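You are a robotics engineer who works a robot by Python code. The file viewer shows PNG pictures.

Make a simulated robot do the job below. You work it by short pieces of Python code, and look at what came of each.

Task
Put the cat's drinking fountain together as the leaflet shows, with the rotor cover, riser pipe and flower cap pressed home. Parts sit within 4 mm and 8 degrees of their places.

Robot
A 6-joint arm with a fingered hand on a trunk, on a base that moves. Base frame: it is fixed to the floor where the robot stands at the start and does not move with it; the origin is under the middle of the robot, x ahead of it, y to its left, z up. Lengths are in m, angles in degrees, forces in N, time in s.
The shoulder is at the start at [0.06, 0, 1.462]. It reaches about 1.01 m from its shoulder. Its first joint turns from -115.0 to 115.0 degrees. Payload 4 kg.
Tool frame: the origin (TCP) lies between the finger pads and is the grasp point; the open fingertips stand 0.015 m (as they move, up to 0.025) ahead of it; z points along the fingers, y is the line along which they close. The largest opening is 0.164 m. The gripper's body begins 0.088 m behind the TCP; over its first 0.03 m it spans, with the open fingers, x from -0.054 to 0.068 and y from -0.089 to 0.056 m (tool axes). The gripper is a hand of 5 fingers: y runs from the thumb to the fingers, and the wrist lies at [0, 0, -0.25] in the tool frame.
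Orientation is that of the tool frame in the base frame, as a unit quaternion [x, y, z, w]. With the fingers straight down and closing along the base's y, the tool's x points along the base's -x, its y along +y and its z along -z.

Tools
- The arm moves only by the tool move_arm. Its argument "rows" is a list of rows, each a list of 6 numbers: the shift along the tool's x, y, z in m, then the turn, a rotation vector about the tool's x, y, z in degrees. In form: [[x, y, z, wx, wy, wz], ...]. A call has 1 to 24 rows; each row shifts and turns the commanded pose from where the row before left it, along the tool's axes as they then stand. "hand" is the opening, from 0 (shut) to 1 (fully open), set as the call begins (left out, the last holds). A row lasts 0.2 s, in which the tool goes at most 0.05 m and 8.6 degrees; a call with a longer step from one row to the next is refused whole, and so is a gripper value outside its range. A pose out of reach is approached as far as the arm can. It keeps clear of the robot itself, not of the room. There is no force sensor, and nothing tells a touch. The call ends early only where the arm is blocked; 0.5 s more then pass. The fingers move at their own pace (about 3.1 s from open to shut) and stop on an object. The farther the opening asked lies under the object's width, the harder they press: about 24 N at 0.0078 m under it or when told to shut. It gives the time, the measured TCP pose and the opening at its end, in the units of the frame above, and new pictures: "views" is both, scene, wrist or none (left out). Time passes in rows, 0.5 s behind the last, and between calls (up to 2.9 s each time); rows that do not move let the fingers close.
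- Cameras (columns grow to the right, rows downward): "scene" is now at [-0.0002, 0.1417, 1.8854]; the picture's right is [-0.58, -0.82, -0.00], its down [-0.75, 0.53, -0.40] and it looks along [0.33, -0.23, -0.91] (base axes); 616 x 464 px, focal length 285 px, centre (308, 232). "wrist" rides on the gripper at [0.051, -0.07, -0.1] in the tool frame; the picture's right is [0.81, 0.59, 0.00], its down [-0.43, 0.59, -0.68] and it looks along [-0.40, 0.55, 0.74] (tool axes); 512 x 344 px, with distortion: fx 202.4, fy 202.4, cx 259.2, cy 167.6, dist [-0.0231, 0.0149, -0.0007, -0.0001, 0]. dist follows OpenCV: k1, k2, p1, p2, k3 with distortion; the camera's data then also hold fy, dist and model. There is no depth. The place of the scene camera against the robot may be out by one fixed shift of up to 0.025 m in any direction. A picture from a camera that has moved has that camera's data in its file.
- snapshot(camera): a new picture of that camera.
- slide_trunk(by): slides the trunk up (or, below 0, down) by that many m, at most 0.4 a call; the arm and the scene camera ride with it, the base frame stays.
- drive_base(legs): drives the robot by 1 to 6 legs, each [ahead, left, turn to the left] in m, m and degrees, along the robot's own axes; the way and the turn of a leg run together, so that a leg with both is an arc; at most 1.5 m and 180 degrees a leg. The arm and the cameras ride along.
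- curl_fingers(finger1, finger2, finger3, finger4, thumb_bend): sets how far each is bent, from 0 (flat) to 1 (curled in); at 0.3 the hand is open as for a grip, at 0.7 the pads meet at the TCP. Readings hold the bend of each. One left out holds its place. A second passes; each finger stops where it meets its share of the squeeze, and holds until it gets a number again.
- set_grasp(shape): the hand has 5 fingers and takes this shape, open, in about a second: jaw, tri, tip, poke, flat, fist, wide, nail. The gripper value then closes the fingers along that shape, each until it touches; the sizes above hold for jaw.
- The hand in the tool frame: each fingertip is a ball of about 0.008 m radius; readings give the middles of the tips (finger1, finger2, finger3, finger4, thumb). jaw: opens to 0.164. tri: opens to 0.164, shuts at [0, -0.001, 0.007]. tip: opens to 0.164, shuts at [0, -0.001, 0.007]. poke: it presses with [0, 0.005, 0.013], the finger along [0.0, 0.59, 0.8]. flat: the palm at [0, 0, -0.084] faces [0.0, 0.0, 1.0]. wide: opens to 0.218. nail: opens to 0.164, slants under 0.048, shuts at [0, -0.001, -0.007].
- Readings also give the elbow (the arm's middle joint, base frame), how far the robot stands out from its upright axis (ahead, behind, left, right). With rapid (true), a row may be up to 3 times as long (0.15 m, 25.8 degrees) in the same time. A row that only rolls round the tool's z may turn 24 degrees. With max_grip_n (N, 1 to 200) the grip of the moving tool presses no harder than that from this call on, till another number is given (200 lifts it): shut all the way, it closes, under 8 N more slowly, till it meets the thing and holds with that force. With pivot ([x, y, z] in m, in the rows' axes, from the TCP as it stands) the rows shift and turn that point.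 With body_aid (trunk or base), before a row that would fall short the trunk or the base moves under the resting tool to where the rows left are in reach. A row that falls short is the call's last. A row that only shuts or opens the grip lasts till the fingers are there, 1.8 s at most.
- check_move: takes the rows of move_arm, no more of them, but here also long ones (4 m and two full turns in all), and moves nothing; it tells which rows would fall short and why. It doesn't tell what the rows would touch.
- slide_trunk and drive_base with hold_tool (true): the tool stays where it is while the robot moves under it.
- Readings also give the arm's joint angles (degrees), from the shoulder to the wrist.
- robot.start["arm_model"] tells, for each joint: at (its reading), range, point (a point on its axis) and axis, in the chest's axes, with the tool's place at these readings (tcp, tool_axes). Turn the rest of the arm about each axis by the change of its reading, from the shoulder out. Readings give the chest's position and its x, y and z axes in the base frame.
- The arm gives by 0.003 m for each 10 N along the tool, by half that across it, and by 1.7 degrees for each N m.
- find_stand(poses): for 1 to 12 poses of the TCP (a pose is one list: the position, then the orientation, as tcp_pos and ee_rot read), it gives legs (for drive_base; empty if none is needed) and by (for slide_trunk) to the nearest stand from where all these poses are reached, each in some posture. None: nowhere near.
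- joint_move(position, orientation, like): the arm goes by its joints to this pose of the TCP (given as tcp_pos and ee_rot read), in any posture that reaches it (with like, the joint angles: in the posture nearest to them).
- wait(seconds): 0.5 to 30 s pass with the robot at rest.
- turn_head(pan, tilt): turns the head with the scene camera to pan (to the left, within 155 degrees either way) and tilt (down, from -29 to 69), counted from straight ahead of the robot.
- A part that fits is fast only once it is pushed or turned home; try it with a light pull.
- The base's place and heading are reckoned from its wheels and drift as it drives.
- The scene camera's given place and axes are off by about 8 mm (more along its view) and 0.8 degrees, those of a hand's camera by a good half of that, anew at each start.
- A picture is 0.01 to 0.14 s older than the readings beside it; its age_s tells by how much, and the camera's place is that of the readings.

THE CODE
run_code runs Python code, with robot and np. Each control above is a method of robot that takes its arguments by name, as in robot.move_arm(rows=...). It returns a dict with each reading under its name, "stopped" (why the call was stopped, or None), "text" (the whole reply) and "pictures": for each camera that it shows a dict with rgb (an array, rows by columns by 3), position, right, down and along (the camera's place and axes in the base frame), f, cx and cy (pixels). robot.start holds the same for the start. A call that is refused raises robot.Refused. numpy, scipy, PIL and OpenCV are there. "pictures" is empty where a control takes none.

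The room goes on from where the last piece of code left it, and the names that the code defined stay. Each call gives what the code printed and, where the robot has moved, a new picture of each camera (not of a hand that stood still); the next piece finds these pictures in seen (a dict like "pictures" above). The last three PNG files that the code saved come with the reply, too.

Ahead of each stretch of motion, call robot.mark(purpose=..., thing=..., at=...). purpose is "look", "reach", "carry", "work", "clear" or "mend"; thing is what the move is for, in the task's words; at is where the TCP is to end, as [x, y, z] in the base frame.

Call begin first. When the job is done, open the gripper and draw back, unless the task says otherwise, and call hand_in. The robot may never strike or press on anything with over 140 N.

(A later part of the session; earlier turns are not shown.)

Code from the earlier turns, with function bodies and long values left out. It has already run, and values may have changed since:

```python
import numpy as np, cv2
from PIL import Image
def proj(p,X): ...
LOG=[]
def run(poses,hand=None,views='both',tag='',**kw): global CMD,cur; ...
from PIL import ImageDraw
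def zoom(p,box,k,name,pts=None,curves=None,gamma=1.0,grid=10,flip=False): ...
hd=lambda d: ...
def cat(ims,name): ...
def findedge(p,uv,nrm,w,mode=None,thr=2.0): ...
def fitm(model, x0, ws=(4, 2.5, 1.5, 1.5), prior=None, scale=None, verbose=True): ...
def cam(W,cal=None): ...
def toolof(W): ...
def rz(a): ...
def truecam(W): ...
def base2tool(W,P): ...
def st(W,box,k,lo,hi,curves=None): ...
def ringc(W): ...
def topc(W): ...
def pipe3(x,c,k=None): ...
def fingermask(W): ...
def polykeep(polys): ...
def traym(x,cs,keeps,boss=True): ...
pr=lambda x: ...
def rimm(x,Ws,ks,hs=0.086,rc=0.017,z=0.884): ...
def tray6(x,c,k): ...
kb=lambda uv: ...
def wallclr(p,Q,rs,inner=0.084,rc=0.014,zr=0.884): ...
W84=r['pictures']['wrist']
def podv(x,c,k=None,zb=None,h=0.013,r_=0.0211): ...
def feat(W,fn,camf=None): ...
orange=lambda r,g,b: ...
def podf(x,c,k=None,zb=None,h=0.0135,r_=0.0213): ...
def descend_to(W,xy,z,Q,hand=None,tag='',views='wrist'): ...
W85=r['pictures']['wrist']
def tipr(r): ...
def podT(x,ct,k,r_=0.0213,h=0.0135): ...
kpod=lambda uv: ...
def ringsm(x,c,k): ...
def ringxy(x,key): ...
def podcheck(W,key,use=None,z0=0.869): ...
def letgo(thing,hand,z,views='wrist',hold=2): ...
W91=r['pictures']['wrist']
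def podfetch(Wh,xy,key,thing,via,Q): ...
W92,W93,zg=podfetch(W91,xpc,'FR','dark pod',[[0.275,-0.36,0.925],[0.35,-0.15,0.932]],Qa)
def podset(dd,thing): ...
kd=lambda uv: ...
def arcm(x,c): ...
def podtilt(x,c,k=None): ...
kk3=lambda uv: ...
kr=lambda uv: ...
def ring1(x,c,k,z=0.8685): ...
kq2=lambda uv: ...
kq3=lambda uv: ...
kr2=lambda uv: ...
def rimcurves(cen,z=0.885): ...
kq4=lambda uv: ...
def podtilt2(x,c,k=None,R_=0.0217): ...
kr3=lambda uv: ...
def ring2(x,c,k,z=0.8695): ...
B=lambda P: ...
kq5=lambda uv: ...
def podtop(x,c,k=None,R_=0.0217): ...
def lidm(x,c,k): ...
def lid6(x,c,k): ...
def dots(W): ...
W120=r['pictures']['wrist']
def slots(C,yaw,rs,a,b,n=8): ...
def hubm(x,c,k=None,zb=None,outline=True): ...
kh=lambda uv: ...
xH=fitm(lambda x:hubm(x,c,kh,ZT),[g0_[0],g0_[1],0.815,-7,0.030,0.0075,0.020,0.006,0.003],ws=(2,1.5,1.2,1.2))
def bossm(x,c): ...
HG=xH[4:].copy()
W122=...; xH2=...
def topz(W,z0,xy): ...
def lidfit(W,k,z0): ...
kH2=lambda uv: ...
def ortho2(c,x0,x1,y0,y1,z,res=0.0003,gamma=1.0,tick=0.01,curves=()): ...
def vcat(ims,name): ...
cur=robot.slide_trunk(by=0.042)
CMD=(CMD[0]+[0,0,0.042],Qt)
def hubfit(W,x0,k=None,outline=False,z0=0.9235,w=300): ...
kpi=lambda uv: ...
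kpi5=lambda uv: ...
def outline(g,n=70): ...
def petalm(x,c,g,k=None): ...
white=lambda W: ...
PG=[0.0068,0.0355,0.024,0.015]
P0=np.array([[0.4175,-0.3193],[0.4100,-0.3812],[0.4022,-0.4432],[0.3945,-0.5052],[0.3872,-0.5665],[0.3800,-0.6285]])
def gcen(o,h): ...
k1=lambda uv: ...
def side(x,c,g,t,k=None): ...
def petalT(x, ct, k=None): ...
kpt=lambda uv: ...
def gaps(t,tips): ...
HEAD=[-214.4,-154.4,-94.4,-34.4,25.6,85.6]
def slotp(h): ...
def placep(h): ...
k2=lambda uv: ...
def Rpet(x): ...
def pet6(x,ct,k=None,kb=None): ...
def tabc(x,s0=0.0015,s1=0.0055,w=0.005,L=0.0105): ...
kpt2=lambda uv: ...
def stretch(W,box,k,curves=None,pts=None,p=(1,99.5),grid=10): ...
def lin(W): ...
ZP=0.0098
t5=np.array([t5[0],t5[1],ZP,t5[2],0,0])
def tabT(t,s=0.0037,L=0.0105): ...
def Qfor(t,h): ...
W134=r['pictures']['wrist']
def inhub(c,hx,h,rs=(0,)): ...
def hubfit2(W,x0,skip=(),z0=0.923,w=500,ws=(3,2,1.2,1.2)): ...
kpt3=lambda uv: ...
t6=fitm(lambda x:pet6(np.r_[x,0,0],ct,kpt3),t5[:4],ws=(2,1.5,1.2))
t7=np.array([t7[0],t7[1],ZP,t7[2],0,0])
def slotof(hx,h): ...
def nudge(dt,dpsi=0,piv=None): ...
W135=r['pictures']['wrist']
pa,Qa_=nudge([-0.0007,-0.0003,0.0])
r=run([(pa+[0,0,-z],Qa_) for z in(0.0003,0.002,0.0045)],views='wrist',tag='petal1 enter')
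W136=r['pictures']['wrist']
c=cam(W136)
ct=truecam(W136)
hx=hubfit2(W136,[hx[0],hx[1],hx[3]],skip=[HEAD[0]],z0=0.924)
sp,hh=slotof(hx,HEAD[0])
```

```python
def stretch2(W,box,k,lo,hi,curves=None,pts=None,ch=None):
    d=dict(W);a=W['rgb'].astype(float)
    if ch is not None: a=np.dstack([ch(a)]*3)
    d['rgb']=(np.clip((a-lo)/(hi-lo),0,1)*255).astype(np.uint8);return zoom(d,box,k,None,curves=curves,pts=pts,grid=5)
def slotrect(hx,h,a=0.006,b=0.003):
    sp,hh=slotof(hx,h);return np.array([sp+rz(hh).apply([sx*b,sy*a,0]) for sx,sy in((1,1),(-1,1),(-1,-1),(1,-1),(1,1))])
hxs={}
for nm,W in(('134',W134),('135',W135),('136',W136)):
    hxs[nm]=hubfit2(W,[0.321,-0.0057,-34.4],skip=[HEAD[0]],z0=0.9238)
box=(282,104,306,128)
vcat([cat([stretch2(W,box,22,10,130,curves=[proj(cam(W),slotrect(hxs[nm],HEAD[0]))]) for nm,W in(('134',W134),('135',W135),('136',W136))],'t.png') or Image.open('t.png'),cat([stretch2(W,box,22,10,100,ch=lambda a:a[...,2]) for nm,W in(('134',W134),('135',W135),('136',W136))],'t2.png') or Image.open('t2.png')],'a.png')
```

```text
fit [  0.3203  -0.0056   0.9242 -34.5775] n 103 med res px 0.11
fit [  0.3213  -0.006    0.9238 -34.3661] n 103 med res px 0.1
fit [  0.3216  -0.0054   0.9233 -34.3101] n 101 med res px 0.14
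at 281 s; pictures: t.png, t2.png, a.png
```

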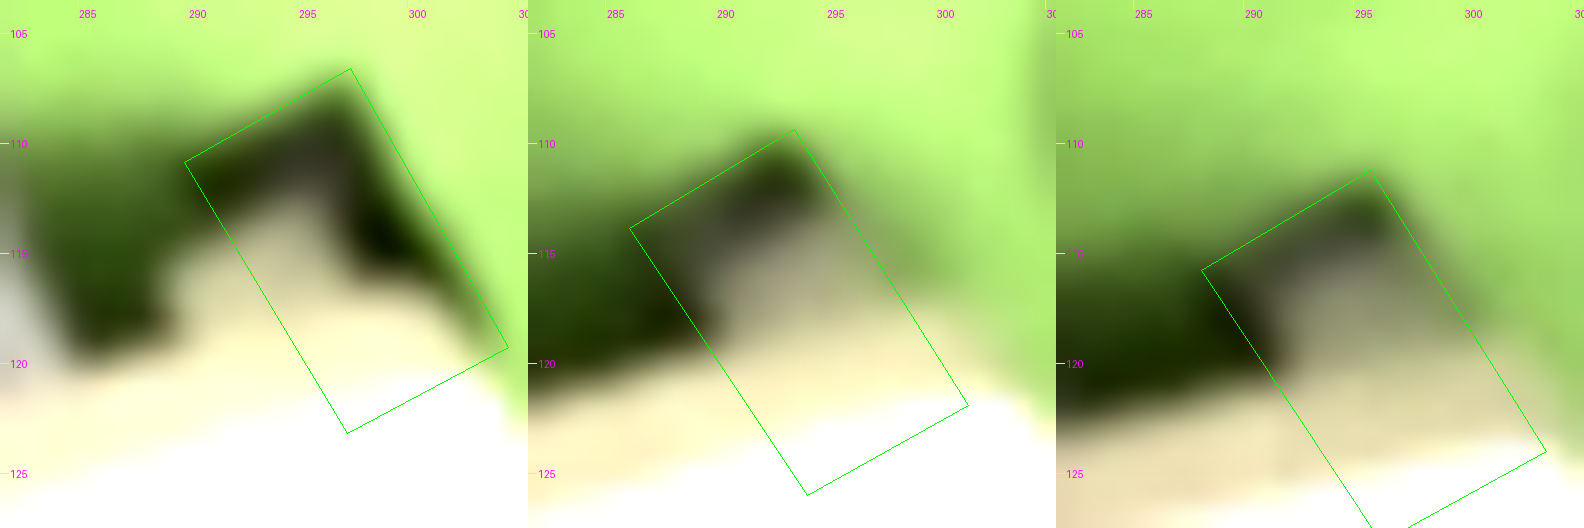

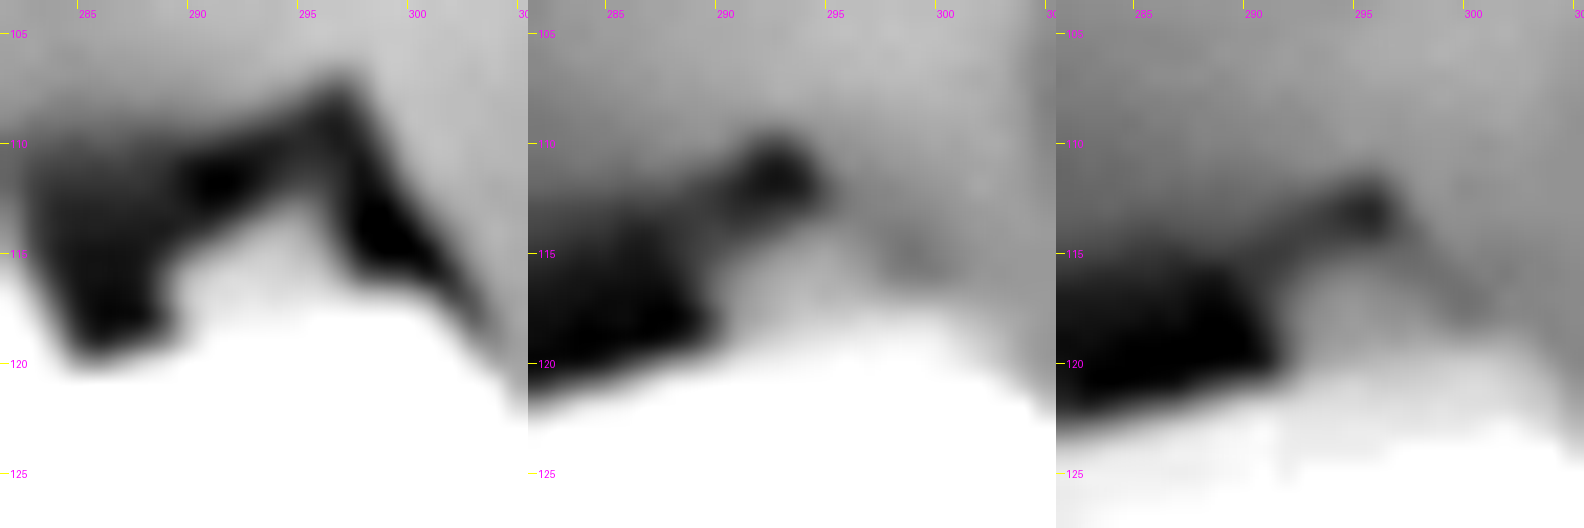

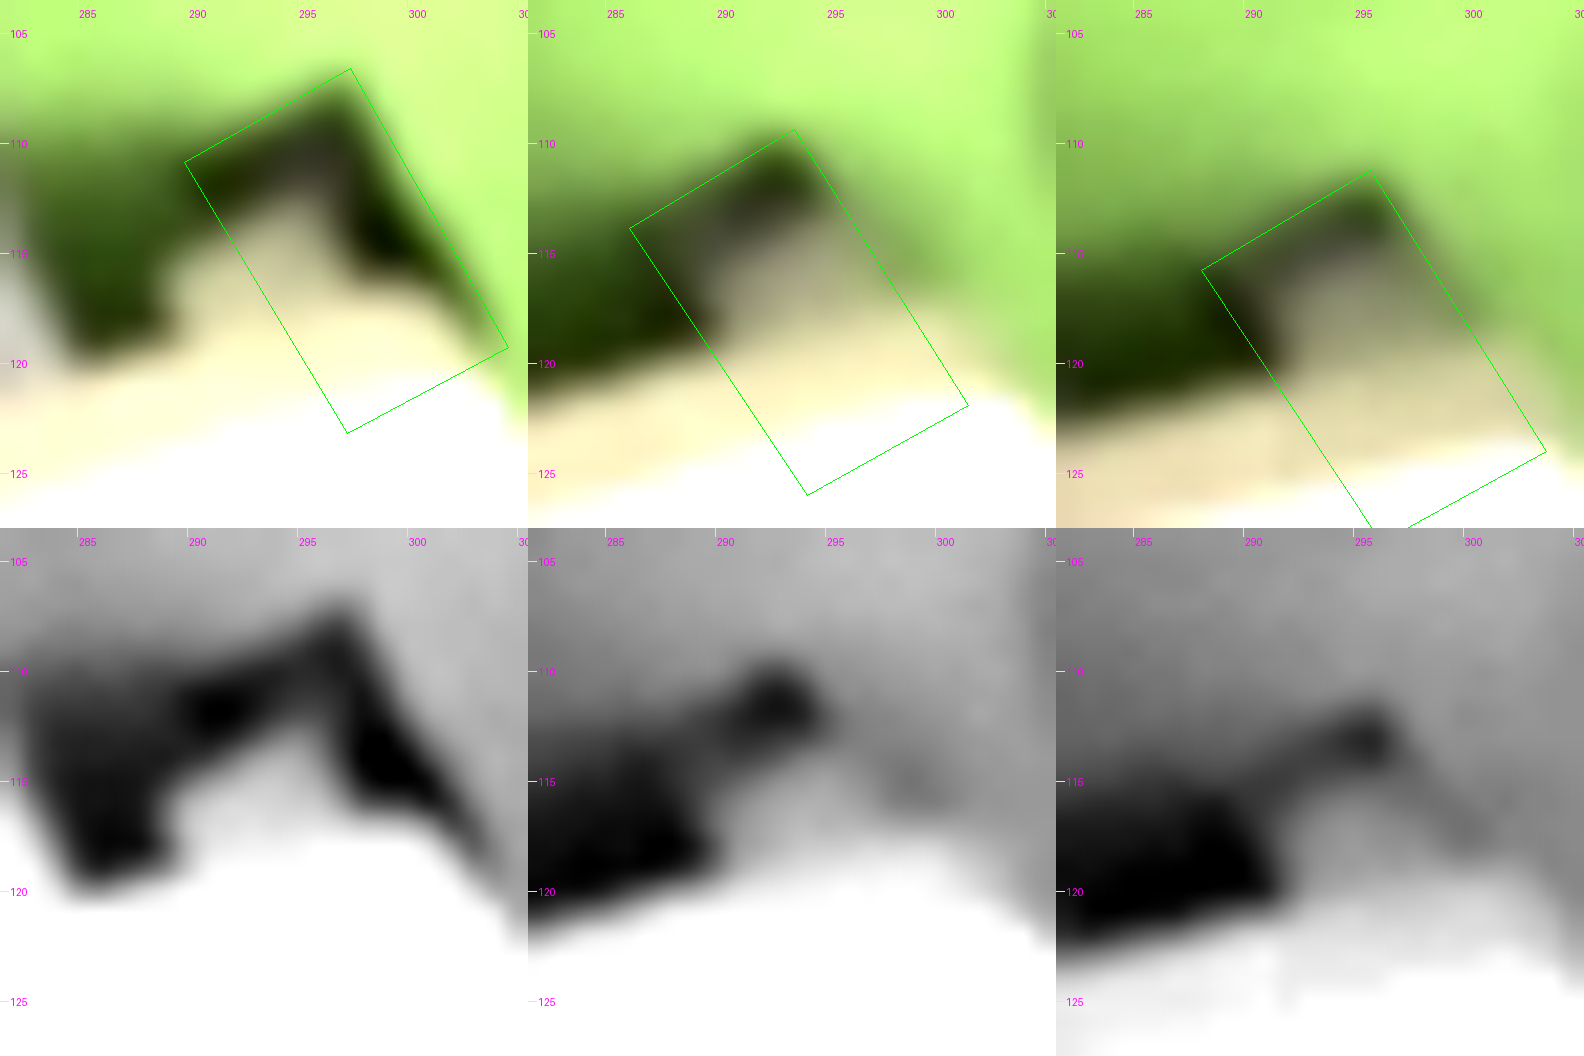

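```python
pa,Qa_=nudge([-0.0001,-0.0012,-0.003])
r=run([(CMD[0]+[0,0,0.0028],Qa_),(pa,Qa_)],views='wrist',tag='petal1 shift');W137=r['pictures']['wrist'];c=cam(W137);ct=truecam(W137)
hx=hubfit2(W137,[0.321,-0.0057,-34.4],skip=[HEAD[0]],z0=0.9238);sp,hh=slotof(hx,HEAD[0]);print('slot in tool',base2tool(W137,sp)*1000)
def tabview(W,hx,h,t,name='a.png',box=(280,102,308,130)):
    ct=truecam(W)
    cat([stretch2(W,box,19,10,130,curves=[proj(cam(W),slotrect(hx,h))]),stretch2(W,box,19,10,100,ch=lambda a:a[...,2]),stretch(W,(222,100,322,180),6,curves=[proj(ct,P) for _,P,_,_ in pet6(t,ct)])],name)
tabview(W137,hx,HEAD[0],t7)
```

```text
t 281.7 tcp [0.2809 0.0253 0.9523] err mm [ 2.  -1.1  0.6] rot err [ 0.1 -0.   0. ] w 0.0997 j [-27.6, 56.3, 0.0, 138.7, -0.4, -15.2, 151.0] chest z 1.4398 stopped None
fit [  0.321   -0.0046   0.9236 -33.8941] n 103 med res px 0.09
slot in tool [31.5712  2.5654 27.9677]
at 282 s; pictures: scene, wrist, a.png
```

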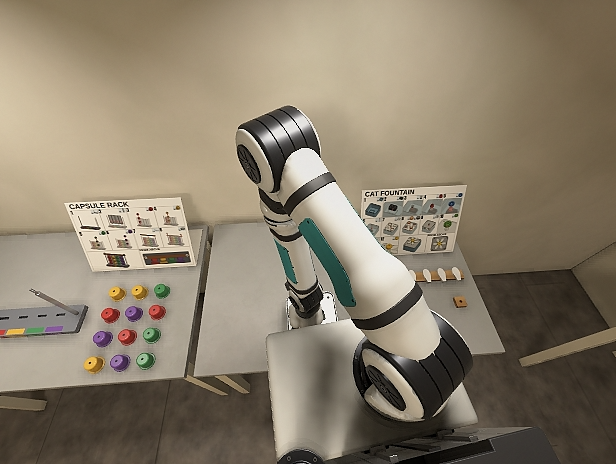

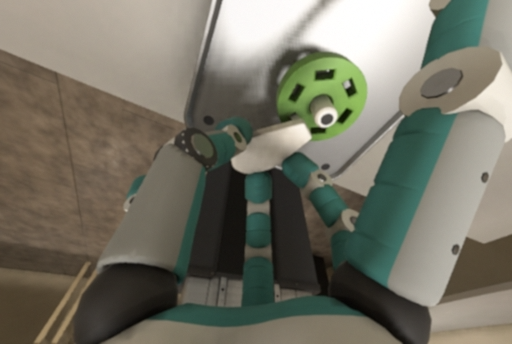

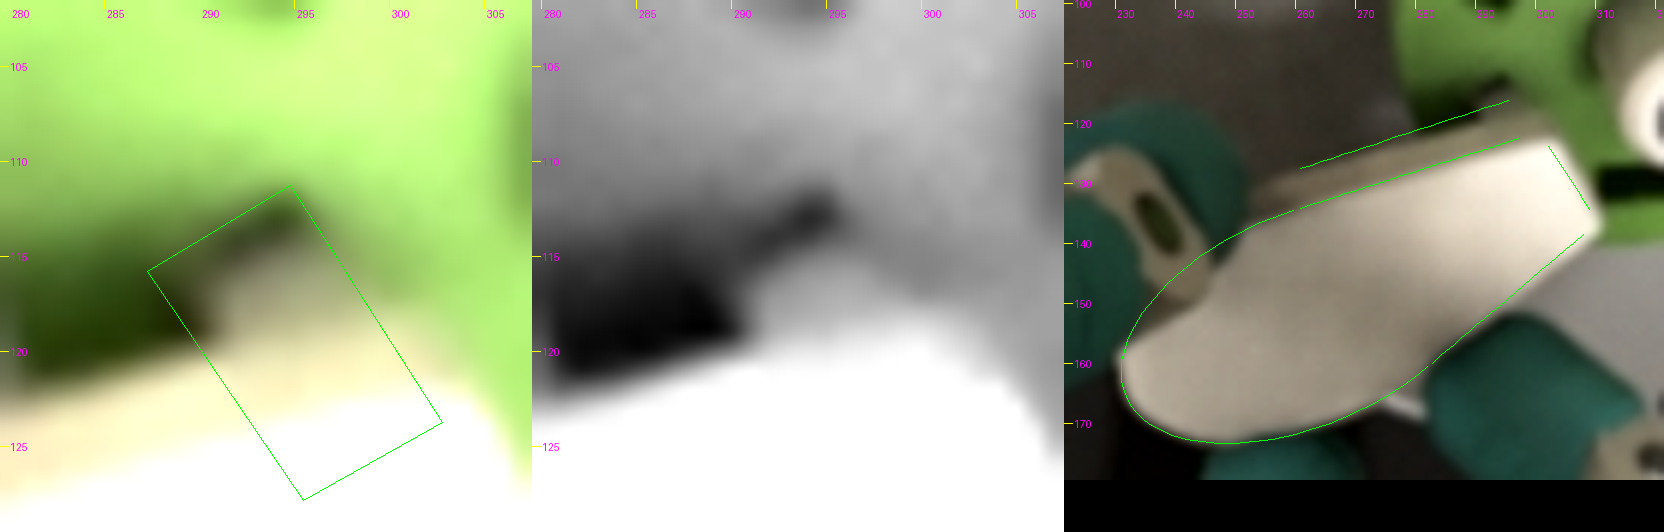

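```python
pa,Qa_=nudge([-0.0002,0,0])
r=run([(pa+[0,0,-z],Qa_) for z in(0.0008,0.002,0.004)],views='wrist',tag='petal1 enter2');W138=r['pictures']['wrist'];c=cam(W138);ct=truecam(W138)
hx=hubfit2(W138,[0.321,-0.0057,-34.2],skip=[HEAD[0]],z0=0.9238);sp,hh=slotof(hx,HEAD[0]);print('slot in tool',base2tool(W138,sp)*1000)
tabview(W138,hx,HEAD[0],t7)
```

```text
t 282.6 tcp [0.2811 0.0258 0.9475] err mm [ 2.4 -0.8 -0.2] rot err [0. 0. 0.] w 0.0997 j [-27.9, 57.1, 0.0, 138.3, -0.4, -15.5, 151.2] chest z 1.4398 stopped None
fit [  0.322   -0.0064   0.9223 -33.7288] n 100 med res px 0.13
slot in tool [33.5365  2.9263 24.1189]
at 283 s; pictures: scene, wrist, a.png
```

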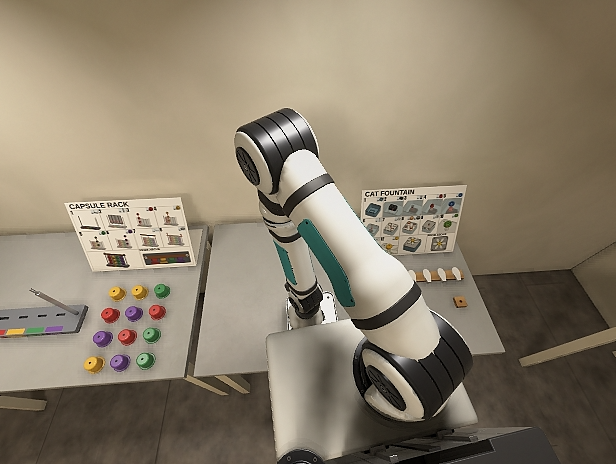

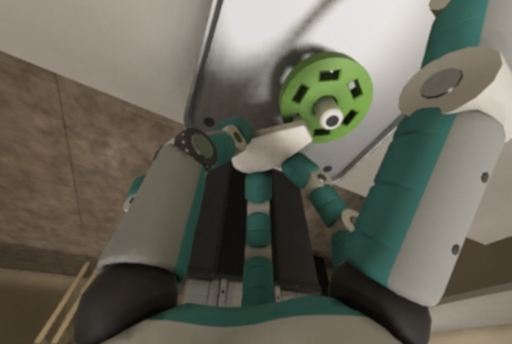

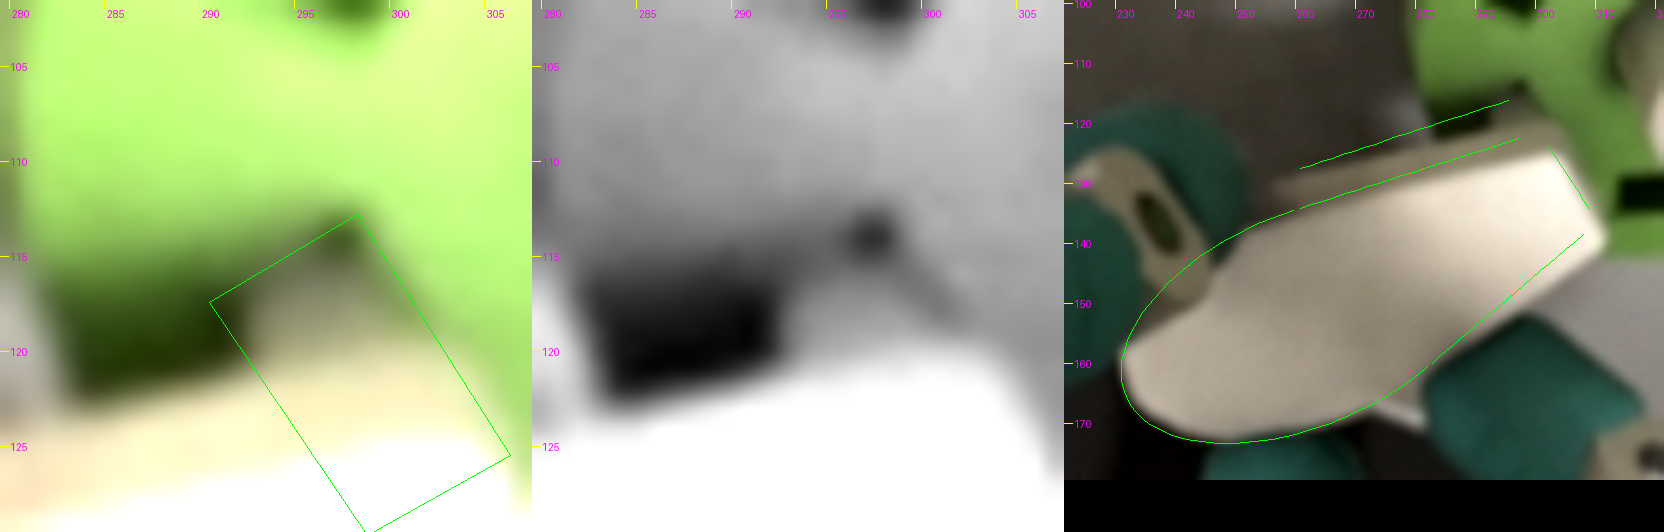

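```python
pa,Qa_=nudge([0.0014,0,0])
r=run([(pa+[0,0,-z],Qa_) for z in(0.0005,0.002,0.0035)],views='wrist',tag='petal1 deeper');W139=r['pictures']['wrist'];c=cam(W139);ct=truecam(W139)
hx=hubfit2(W139,[0.321,-0.0057,-34.0],skip=[HEAD[0]],z0=0.923);sp,hh=slotof(hx,HEAD[0]);print('slot in tool',base2tool(W139,sp)*1000)
tabview(W139,hx,HEAD[0],t7)
```

```text
t 283.5 tcp [0.2805 0.0248 0.9451] err mm [ 0.6 -1.   0.9] rot err [0. 0. 0.] w 0.0997 j [-27.6, 57.7, 0.0, 137.8, -0.5, -15.6, 151.0] chest z 1.4398 stopped None
fit [  0.3226  -0.0066   0.9234 -35.6196] n 100 med res px 0.13
slot in tool [33.7458  3.1403 21.1457]
at 283 s; pictures: scene, wrist, a.png
```

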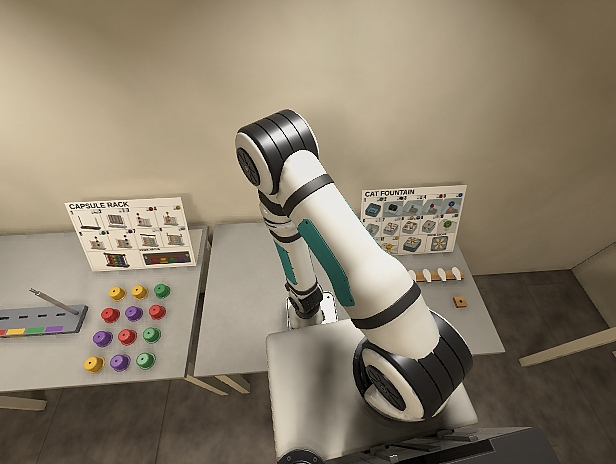

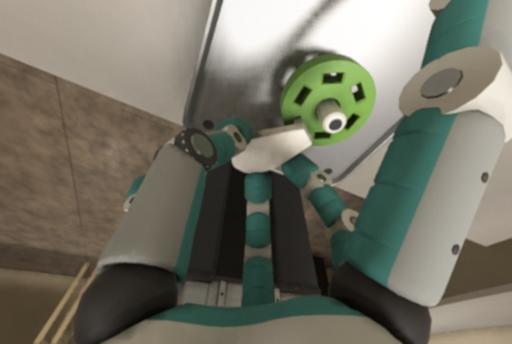

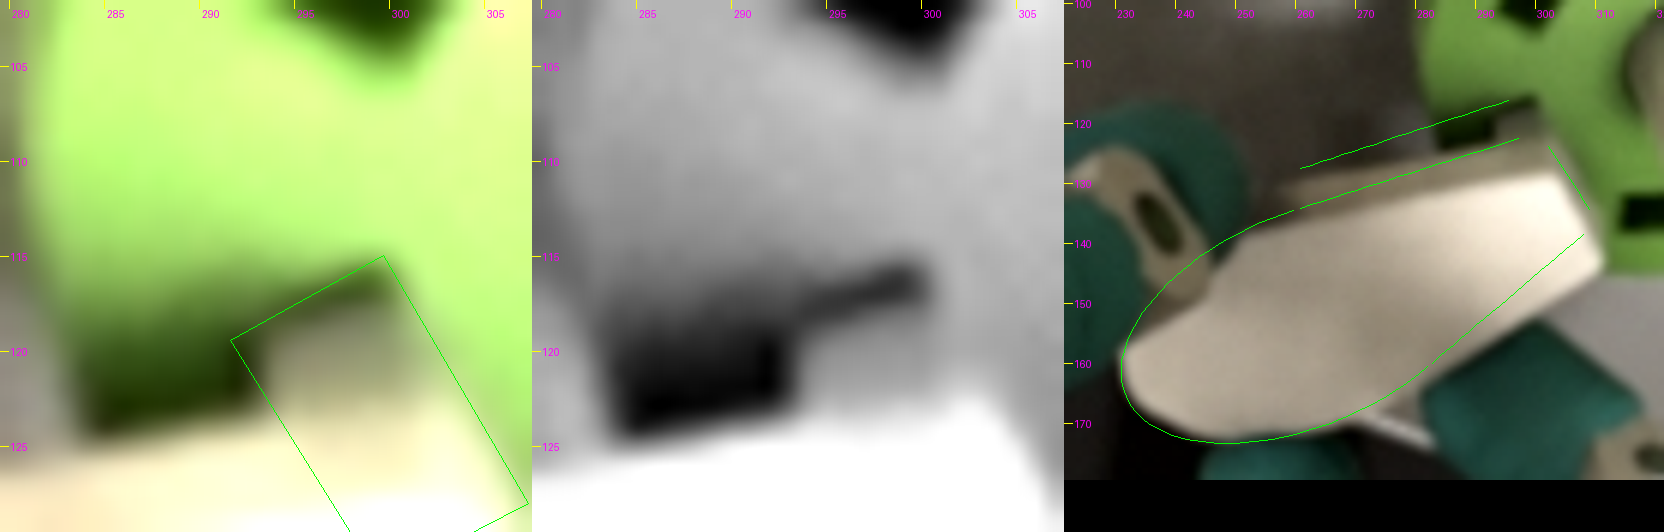

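```python
def facev(W,o,yaw,s=0.002,half=0.012,res=0.00005,lo=None,hi=None,lin_=True):
    c=cam(W);ys=np.arange(half,-half,-res);zs=np.arange(0.003,-0.024,-res);Z,Y=np.meshgrid(zs,ys,indexing='ij')
    P=np.array(o)+rz(yaw).apply(np.stack([np.full(Y.size,s),Y.ravel(),Z.ravel()],1));uv=proj(c,P).reshape(len(zs),len(ys),2).astype(np.float32)
    im=cv2.remap(W['rgb'].astype(np.float32),uv[...,0],uv[...,1],cv2.INTER_CUBIC)
    im=Image.fromarray((np.clip((im-15)/140,0,1)*255).astype(np.uint8));d=ImageDraw.Draw(im)
    for v in range(-11,12):
        q=(half-v/1000)/res;d.line([q,0,q,8],fill=(255,255,0));d.text((q-4,8),str(v),fill=(255,0,255))
    for v in range(-22,3,2):
        q=(0.003-v/1000)/res;d.line([0,q,8,q],fill=(255,255,0));d.text((10,q-5),str(v),fill=(255,0,255))
    return im
ims=[]
for W,i in((W91,1),(W92,1),(W84,4),(W85,4)):
    c_=cam(W);g0_=P0[i]
    best=None
    for dx,dy in((0,0),(0.003,0),(-0.003,0),(0,0.003),(0,-0.003)):
        x=fitm(lambda x:petalm([x[0],x[1],0.823,-6.5],c_,PG),[g0_[0]+dx,g0_[1]+dy],ws=(3,2,1.2),verbose=False)
        sc__=sum(findedge(c_,proj(c_,P),(lambda t:np.stack([t[:,1],-t[:,0]],1)/np.linalg.norm(t,axis=1)[:,None])(np.gradient(proj(c_,P),axis=0)),0.75,thr=12)[1].sum() for _,P,_,_ in petalm([x[0],x[1],0.823,-6.5],c_,PG))
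        if best is None or sc__>best[0]: best=(sc__,x)
    x=best[1];print(x,best[0],np.round(proj(c_,np.array([[x[0],x[1],0.823]]))))
    ims.append(facev(W,[x[0],x[1],0.823],-6.5,s=0.001))
cat(ims,'a.png')
# slot size in linear light
for W,z in((W122,0.8159),(W120,0.8159)):
    cl=cam(lin(W));x0=[xH[0],xH[1],xH[3]] if W is W120 else xH2
    fitm(lambda x:hubm([x[0],x[1],z,x[2],HG[0],HG[1],x[3],x[4],x[5]],cl,None,None,False),[*x0,0.0197,0.0058,0.0028],ws=(1.5,1.2))
cl=cam(lin(W134));fitm(lambda x:hubm([x[0],x[1],0.9242,x[2],HG[0],HG[1],x[3],x[4],x[5]],cl,lambda uv:uv[:,1]<100,None,False),[0.3203,-0.0056,-34.5,0.0197,0.0058,0.0028],ws=(1.5,1.2))
```

```text
[ 0.409  -0.3823] 118 [[454. 182.]]
[ 0.4068 -0.3814] 118 [[477. 209.]]
[ 0.3876 -0.5663] 99 [[405. 212.]]
[ 0.3879 -0.5653] 118 [[423. 235.]]
fit [ 0.71   -0.1774 -6.4708  0.0198  0.006   0.003 ] n 144 med res px 0.14
fit [ 0.7091 -0.1775 -6.7671  0.0197  0.0061  0.0031] n 144 med res px 0.1
fit [  0.3204  -0.0057 -34.292    0.0196   0.006    0.0031] n 70 med res px 0.08
at 283 s; pictures: a.png
```

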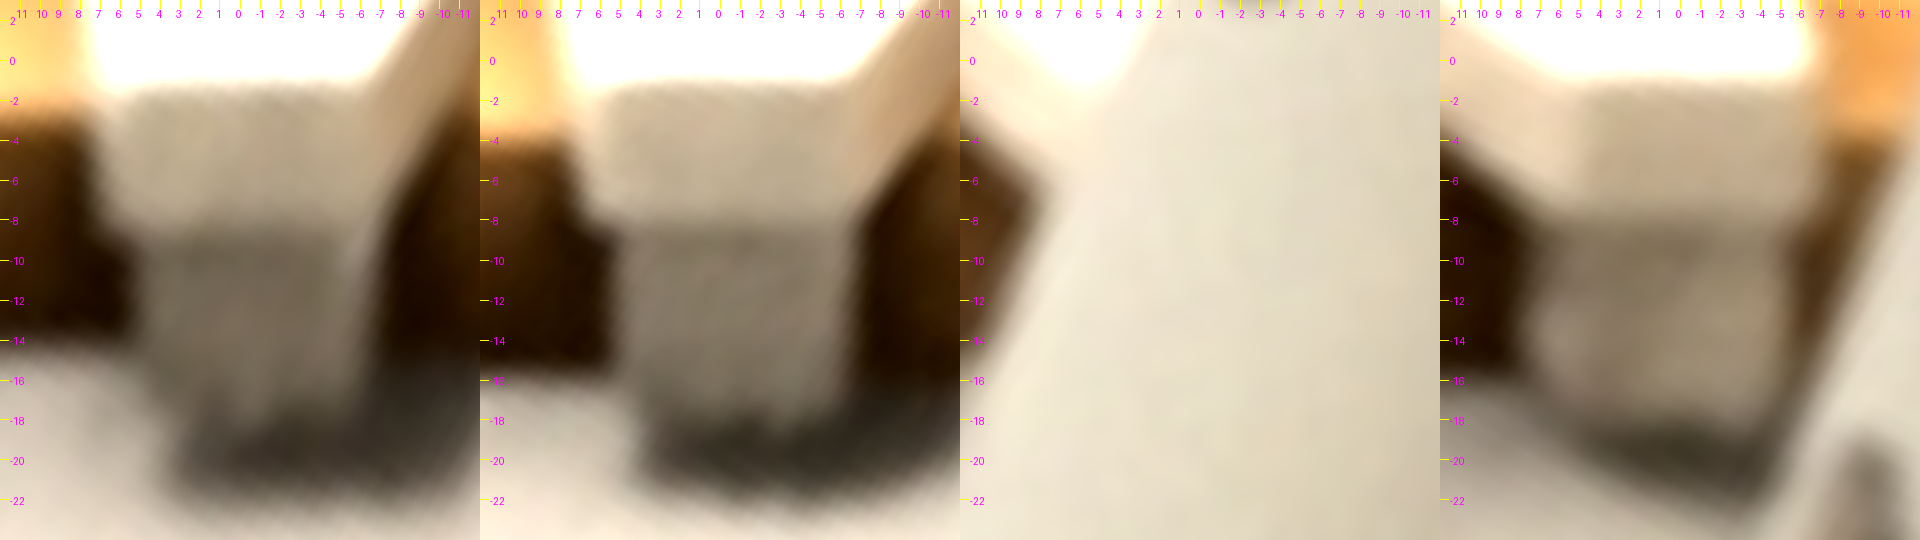

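```python
print(CMD[0],CMD[1].as_quat())
print(PG, HG)
print(t7)
```

```text
[0.2799 0.0258 0.9442] [ 0.9591 -0.2831  0.      0.    ]
[0.0068, 0.0355, 0.024, 0.015] [0.0295 0.0073 0.0197 0.0058 0.0028]
[0.0369 0.002  0.0098 0.5078 0.     0.    ]
at 283 s; pictures: none, as the robot has not moved
```

```python
W=cur['pictures']['wrist']
Image.fromarray(W['rgb']).resize((1024,688),Image.BICUBIC).save('w.png')
zoom(W,(230,120,370,260),7,'wz.png',gamma=0.8)
S=robot.snapshot(camera='scene')['pictures']['scene']
Image.fromarray(S['rgb']).resize((1232,928),Image.BICUBIC).save('s.png')
```

```text
at 283 s; pictures: w.png, wz.png, s.png
```

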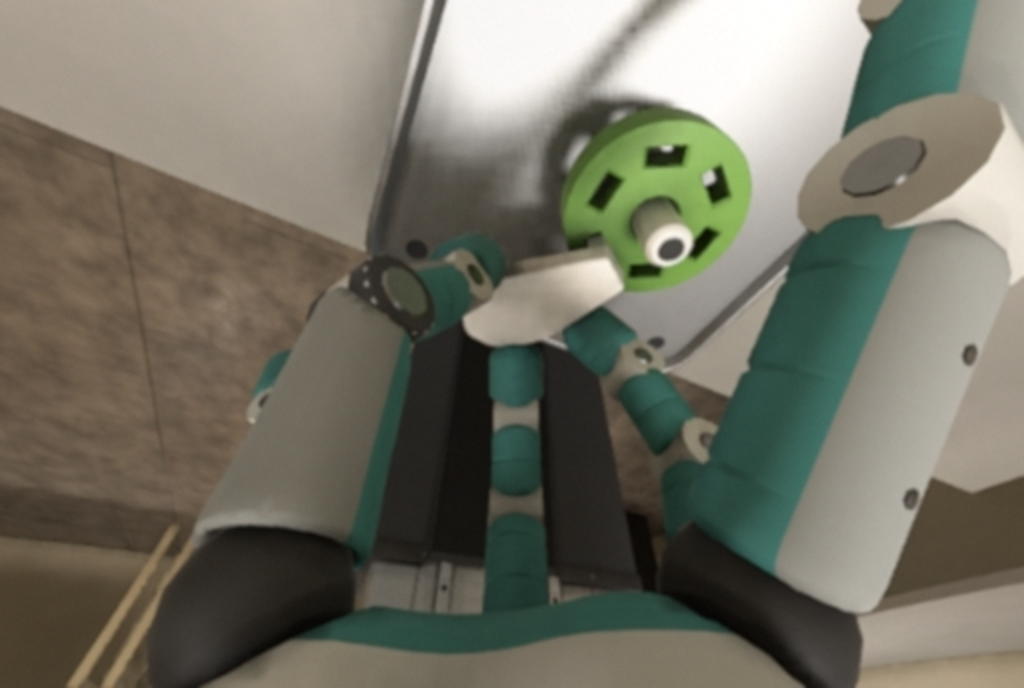

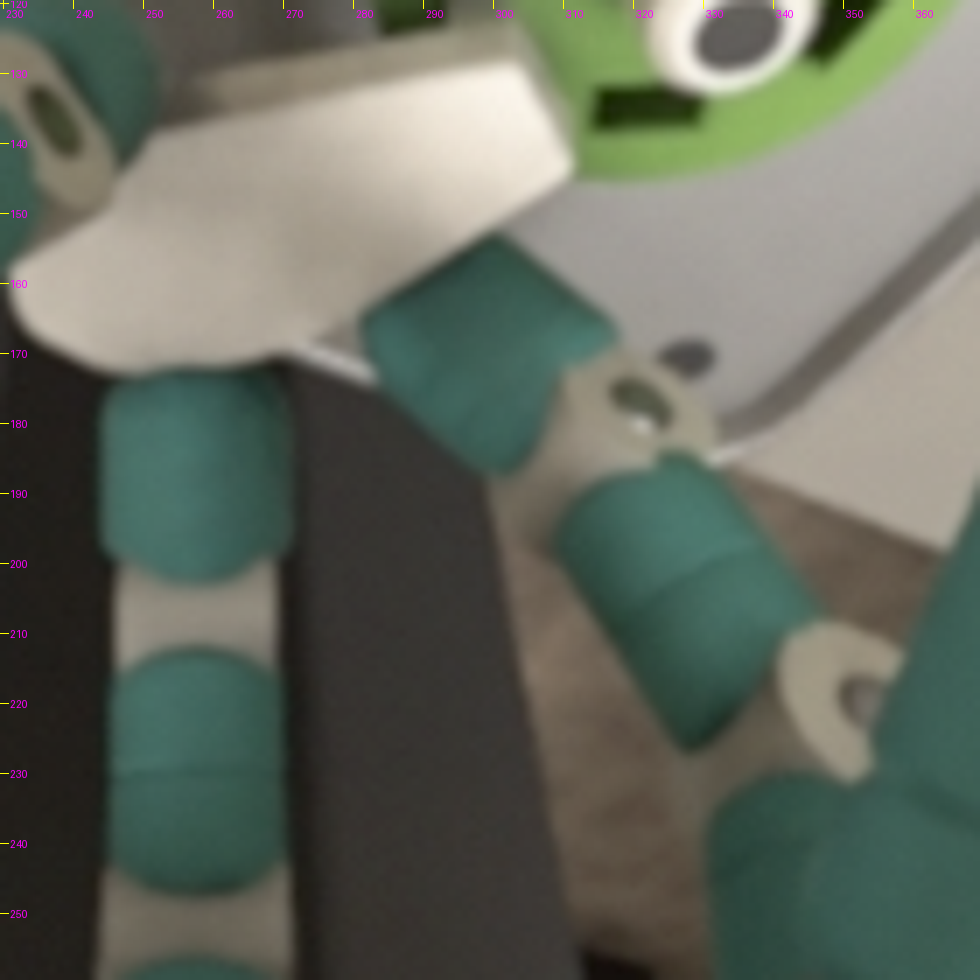

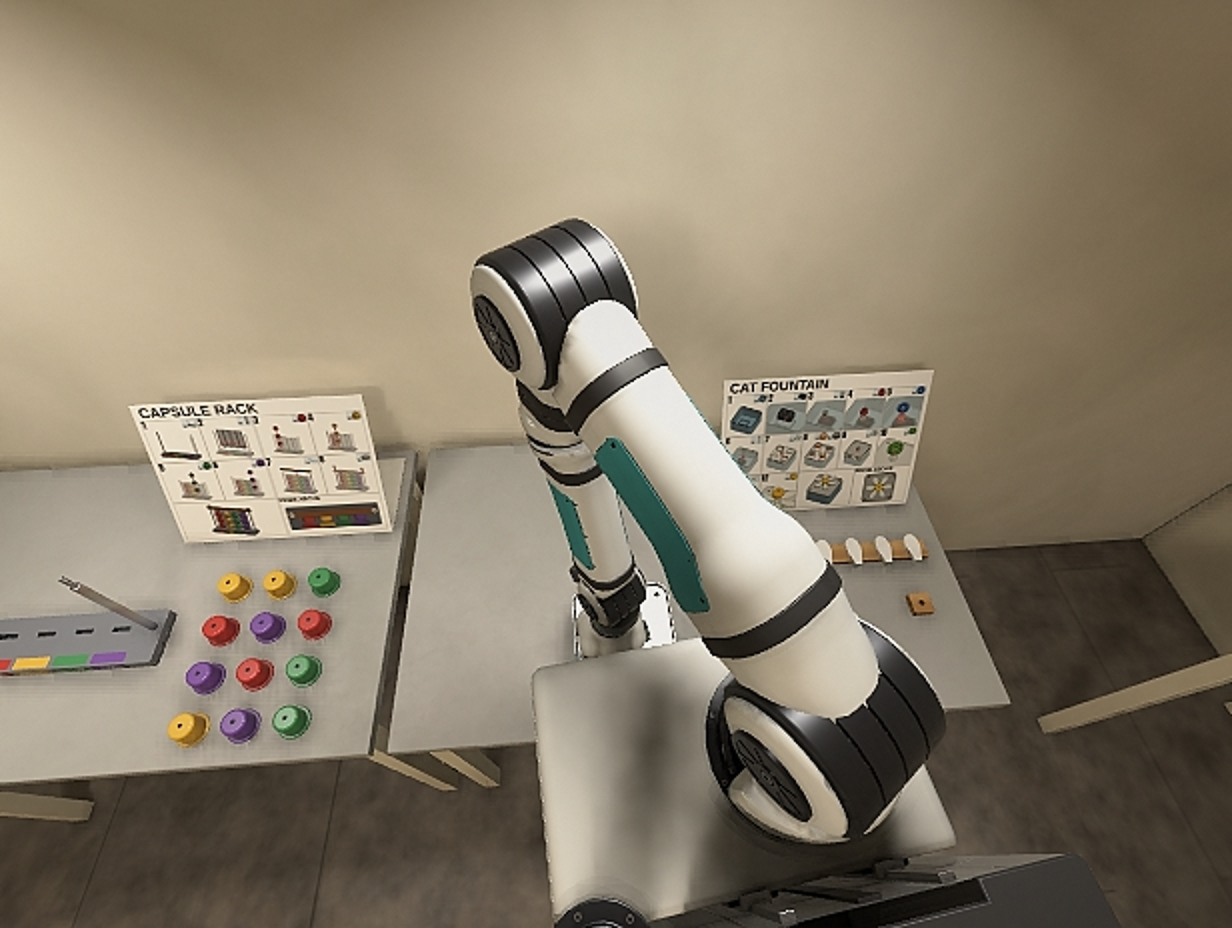

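```python
W140=cur['pictures']['wrist']
hx=hubfit2(W140,[0.3213,-0.005,-35.6],skip=[-214.4]);print(hx)
zoom(W140,(276,108,320,140),22,'a.png',gamma=0.7,grid=5,curves=[proj(cam(W140),slotrect(hx,-214.4))])
zoom(W140,(276,108,320,140),22,'b.png',gamma=0.7,grid=5)
print([(i,t,round(c['time'],1),c['tcp_pos']) for i,(t,c) in enumerate(LOG)][-22:])
```

```text
fit [  0.3226  -0.0066   0.9234 -35.6293] n 103 med res px 0.12
[  0.3226  -0.0066   0.9234 -35.6293]
[(105, 'lid over pipe', 239.3, [0.3208, -0.0042, 0.9732]), (106, 'lid on pipe', 241.4, [0.3216, -0.0072, 0.9194]), (107, 'lid down on rim', 242.8, [0.3222, -0.0056, 0.904]), (108, 'lid seat', 243.7, [0.3219, -0.0053, 0.9036]), (109, 'off lid', 245.4, [0.3205, -0.0053, 0.9666]), (110, 'hub hover', 248.6, [0.7079, -0.1806, 0.8546]), (111, 'hub down', 249.9, [0.7093, -0.1753, 0.8191]), (112, 'grip hub', 251.0, [0.7092, -0.1758, 0.8187]), (113, 'hub over pipe', 254.5, [0.3224, -0.0044, 0.9688]), (114, 'hub on pipe', 256.4, [0.3221, -0.0033, 0.9265]), (115, 'hub release', 258.0, [0.3221, -0.0061, 0.9266]), (116, 'petal1 hover', 263.2, [0.4553, -0.323, 0.8584]), (117, 'petal1 down', 265.8, [0.4546, -0.325, 0.8294]), (118, 'lift petal1', 268.8, [0.4541, -0.3237, 0.8557]), (119, 'petal1 down2', 271.1, [0.4544, -0.3264, 0.8301]), (120, 'lift petal1', 273.9, [0.4538, -0.3256, 0.856]), (121, 'petal1 over slot', 279.4, [0.2789, 0.0263, 0.9584]), (122, 'petal1 near', 280.2, [0.2806, 0.0239, 0.9534]), (123, 'petal1 enter', 281.0, [0.2799, 0.0258, 0.9492]), (124, 'petal1 shift', 281.7, [0.2809, 0.0253, 0.9523]), (125, 'petal1 enter2', 282.6, [0.2811, 0.0258, 0.9475]), (126, 'petal1 deeper', 283.5, [0.2805, 0.0248, 0.9451])]
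at 283 s; pictures: a.png, b.png
```

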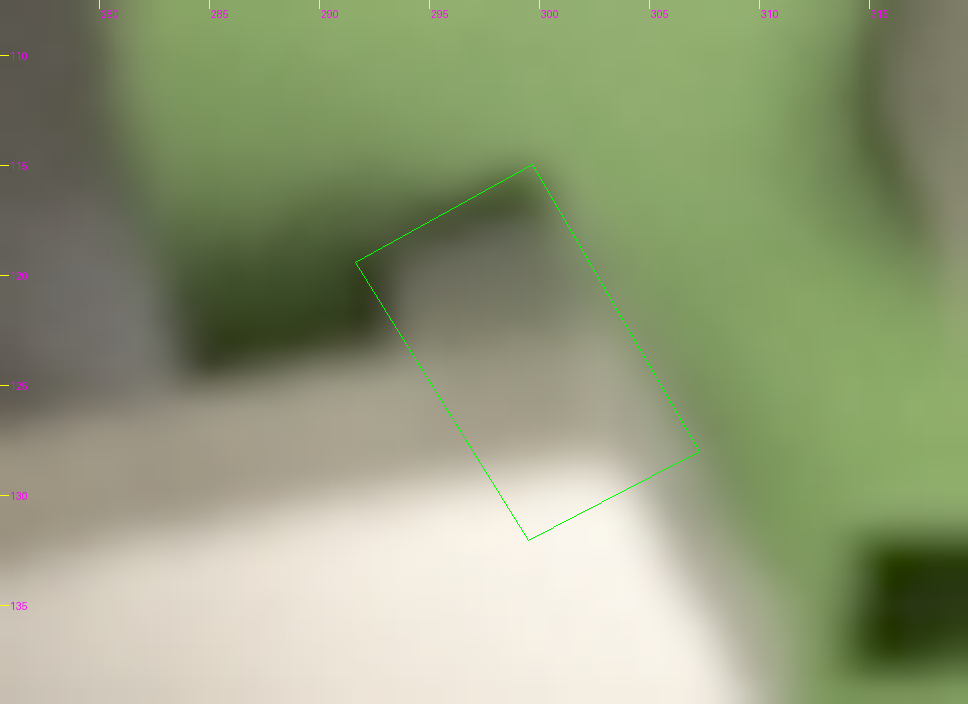

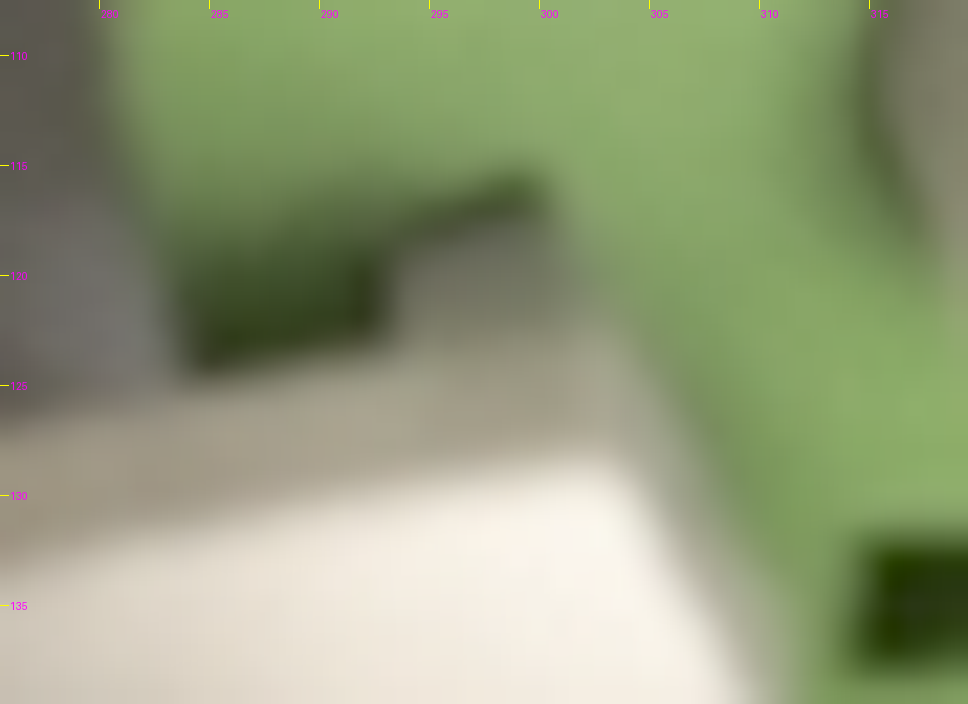

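```python
p1,Q1=nudge([0,0,-0.0055]); p2,Q2=nudge([0,-0.0012,-0.0080])
robot.mark(purpose='mend',thing='petal 1',at=p2.tolist())
run([(p1,Q1),(p2,Q2)],views='wrist',tag='petal1 unload')
W141=cur['pictures']['wrist']
hx=hubfit2(W141,[0.3213,-0.005,-35.6],skip=[-214.4]);print(hx)
sp,hh=slotof(hx,-214.4);print('slot in tool',base2tool(W141,sp)*1000)
ct=truecam(W141)
cat([zoom(W141,(276,100,316,140),16,None,gamma=0.7,grid=5,curves=[proj(cam(W141),slotrect(hx,-214.4))]),zoom(W141,(276,100,316,140),16,None,gamma=0.7,grid=5)],'a.png')
stretch(W141,(222,100,322,180),10,curves=[proj(ct,P) for _,P,_,_ in pet6(t7,ct)]).save('b.png')
```

```text
t 284.3 tcp [0.2822 0.0268 0.9518] err mm [ 1.6 -0.  -0.4] rot err [ 0.1 -0.  -0.1] w 0.0997 j [-27.7, 56.2, 0.0, 138.7, -0.4, -15.0, 151.1] chest z 1.4398 stopped None
fit [  0.322   -0.005    0.9232 -36.1616] n 103 med res px 0.12
[  0.322   -0.005    0.9232 -36.1616]
slot in tool [31.0333  3.1087 28.7426]
at 284 s; pictures: scene, wrist, a.png, b.png
```

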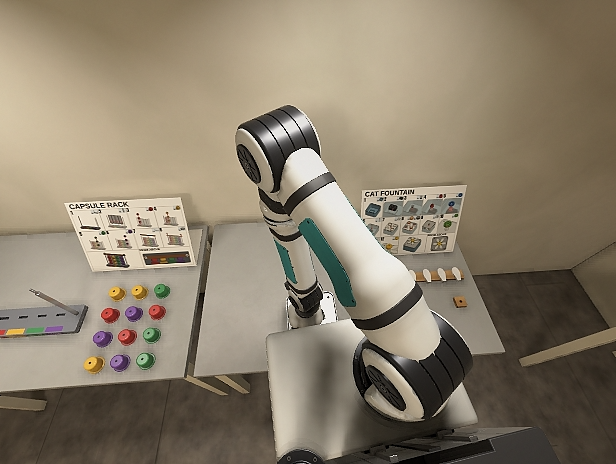

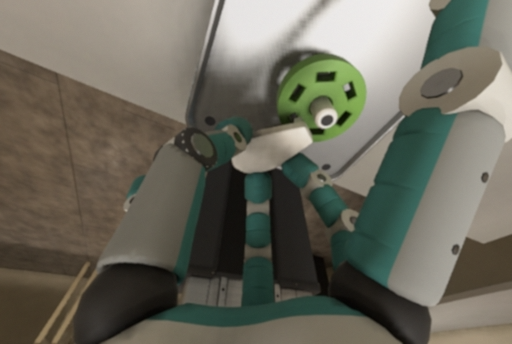

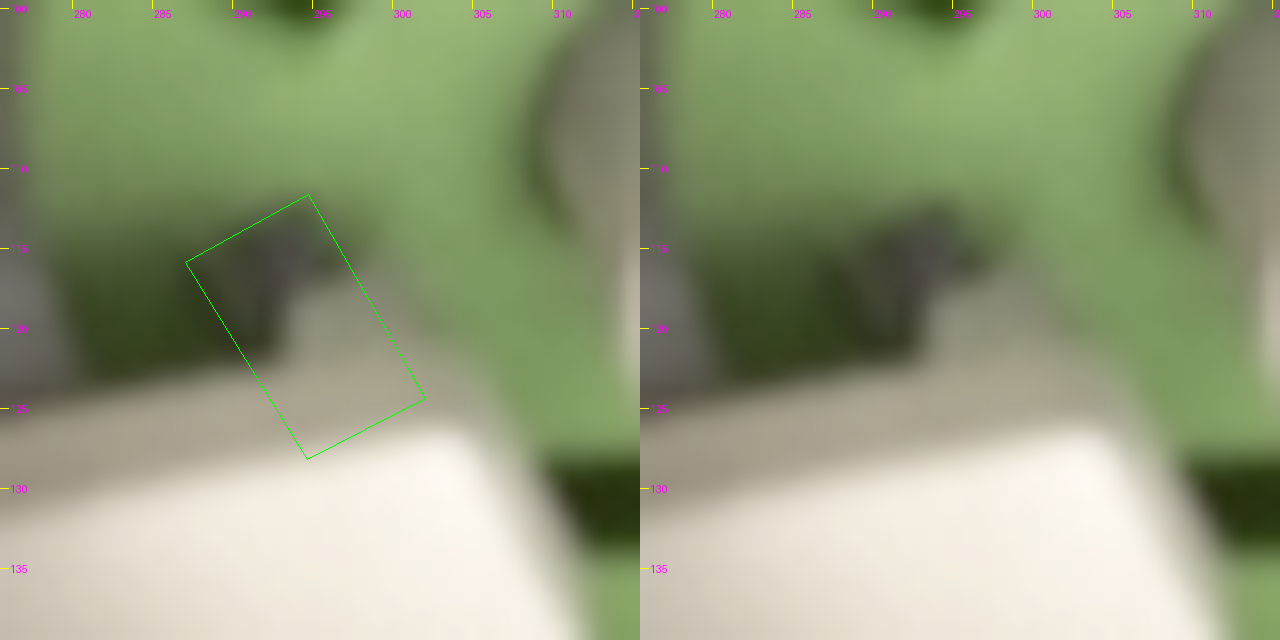

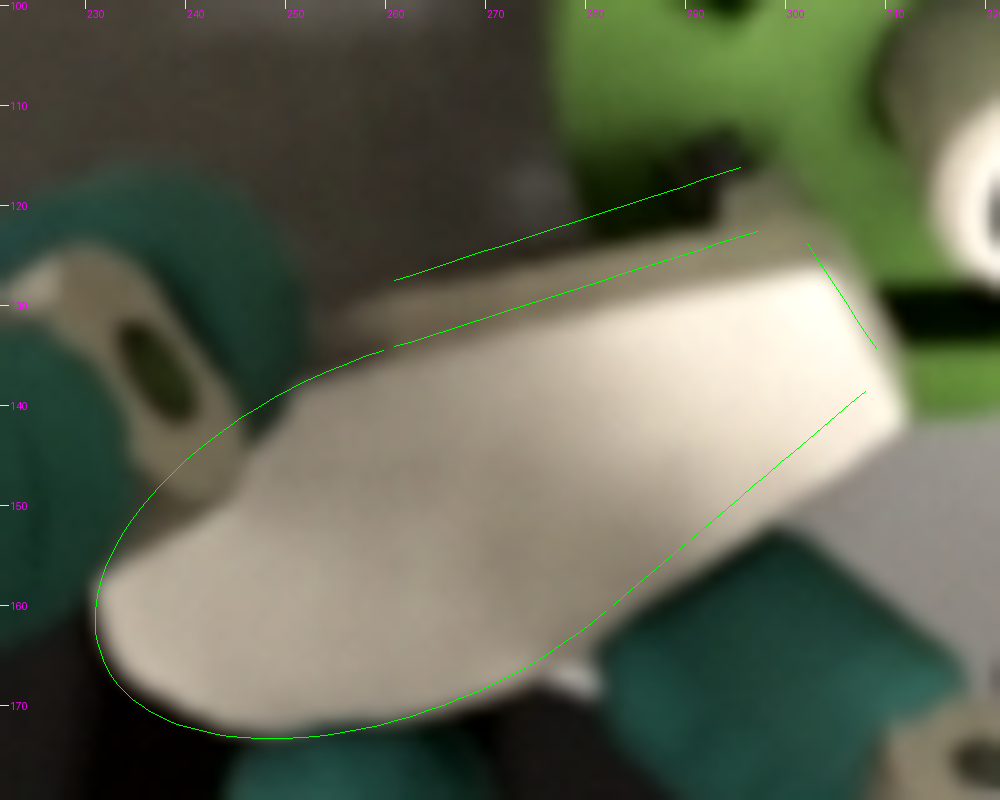

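```python
ct=truecam(W141)
def fitpet(W,x0,zc=0.0098,wz=2000,wroll=0.3,k=None,ws=(4,2.5,1.5,1.2),wp=0.0):
    ct=truecam(W)
    def pr(x):
        c=np.array(x[:3])+Rpet(x).apply([0.0365,0,0])
        return np.array([(c[2]-zc)*wz,x[5]*wroll,x[4]*wp])
    return fitm(lambda x:pet6(x,ct,k or kpt2),x0,ws=ws,prior=pr)
for s in (6,-6):
    x=np.array([0.0369,0.002,0.0098-0.004,0.5,s,0]);print(s,(np.array(x[:3])+Rpet(x).apply([0.0365,0,0]))*1000)
x0=np.array([0.0369,0.002,0.0098-0.004,0.5,6,0])
t8=fitpet(W141,x0);print(t8*[1000,1000,1000,1,1,1])
def tabbox(t,s0=0.0022,s1=0.0072,w=0.0055,L=0.010):
    Rr=Rpet(t);o=np.array(t[:3]);z0=-0.008;z1=z0-L
    return [o+Rr.apply(np.array(q)) for q in([[s0,-w,z0],[s0,-w,z1],[s1,-w,z1],[s1,-w,z0]],[[s0,-w,z1],[s0,w,z1],[s0,w,z0]])]
stretch(W141,(222,100,322,180),10,curves=[proj(ct,P) for _,P,_,_ in pet6(t8,ct)]+[proj(ct,P) for P in tabbox(t8)]).save('b.png')
print(tabbox(t8)[0]*1000)
stretch2(W141,(284,108,312,132),30,20,180,curves=[proj(ct,P) for P in tabbox(t8)]).save('a.png')
```

```text
6 [0.6013 1.6832 9.6153]
-6 [0.6013 1.6832 1.9847]
fit [ 0.0374  0.0073  0.0107  6.9827 -0.5344 -1.9264] n 91 med res px 0.12
[37.4097  7.323  10.7333  6.9827 -0.5344 -1.9264]
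[[35.7877  1.8566 18.8928]
 [35.6543  2.1789 28.8867]
 [30.6918  1.5696 28.8401]
 [30.8252  1.2472 18.8462]]
at 284 s; pictures: b.png, a.png
```

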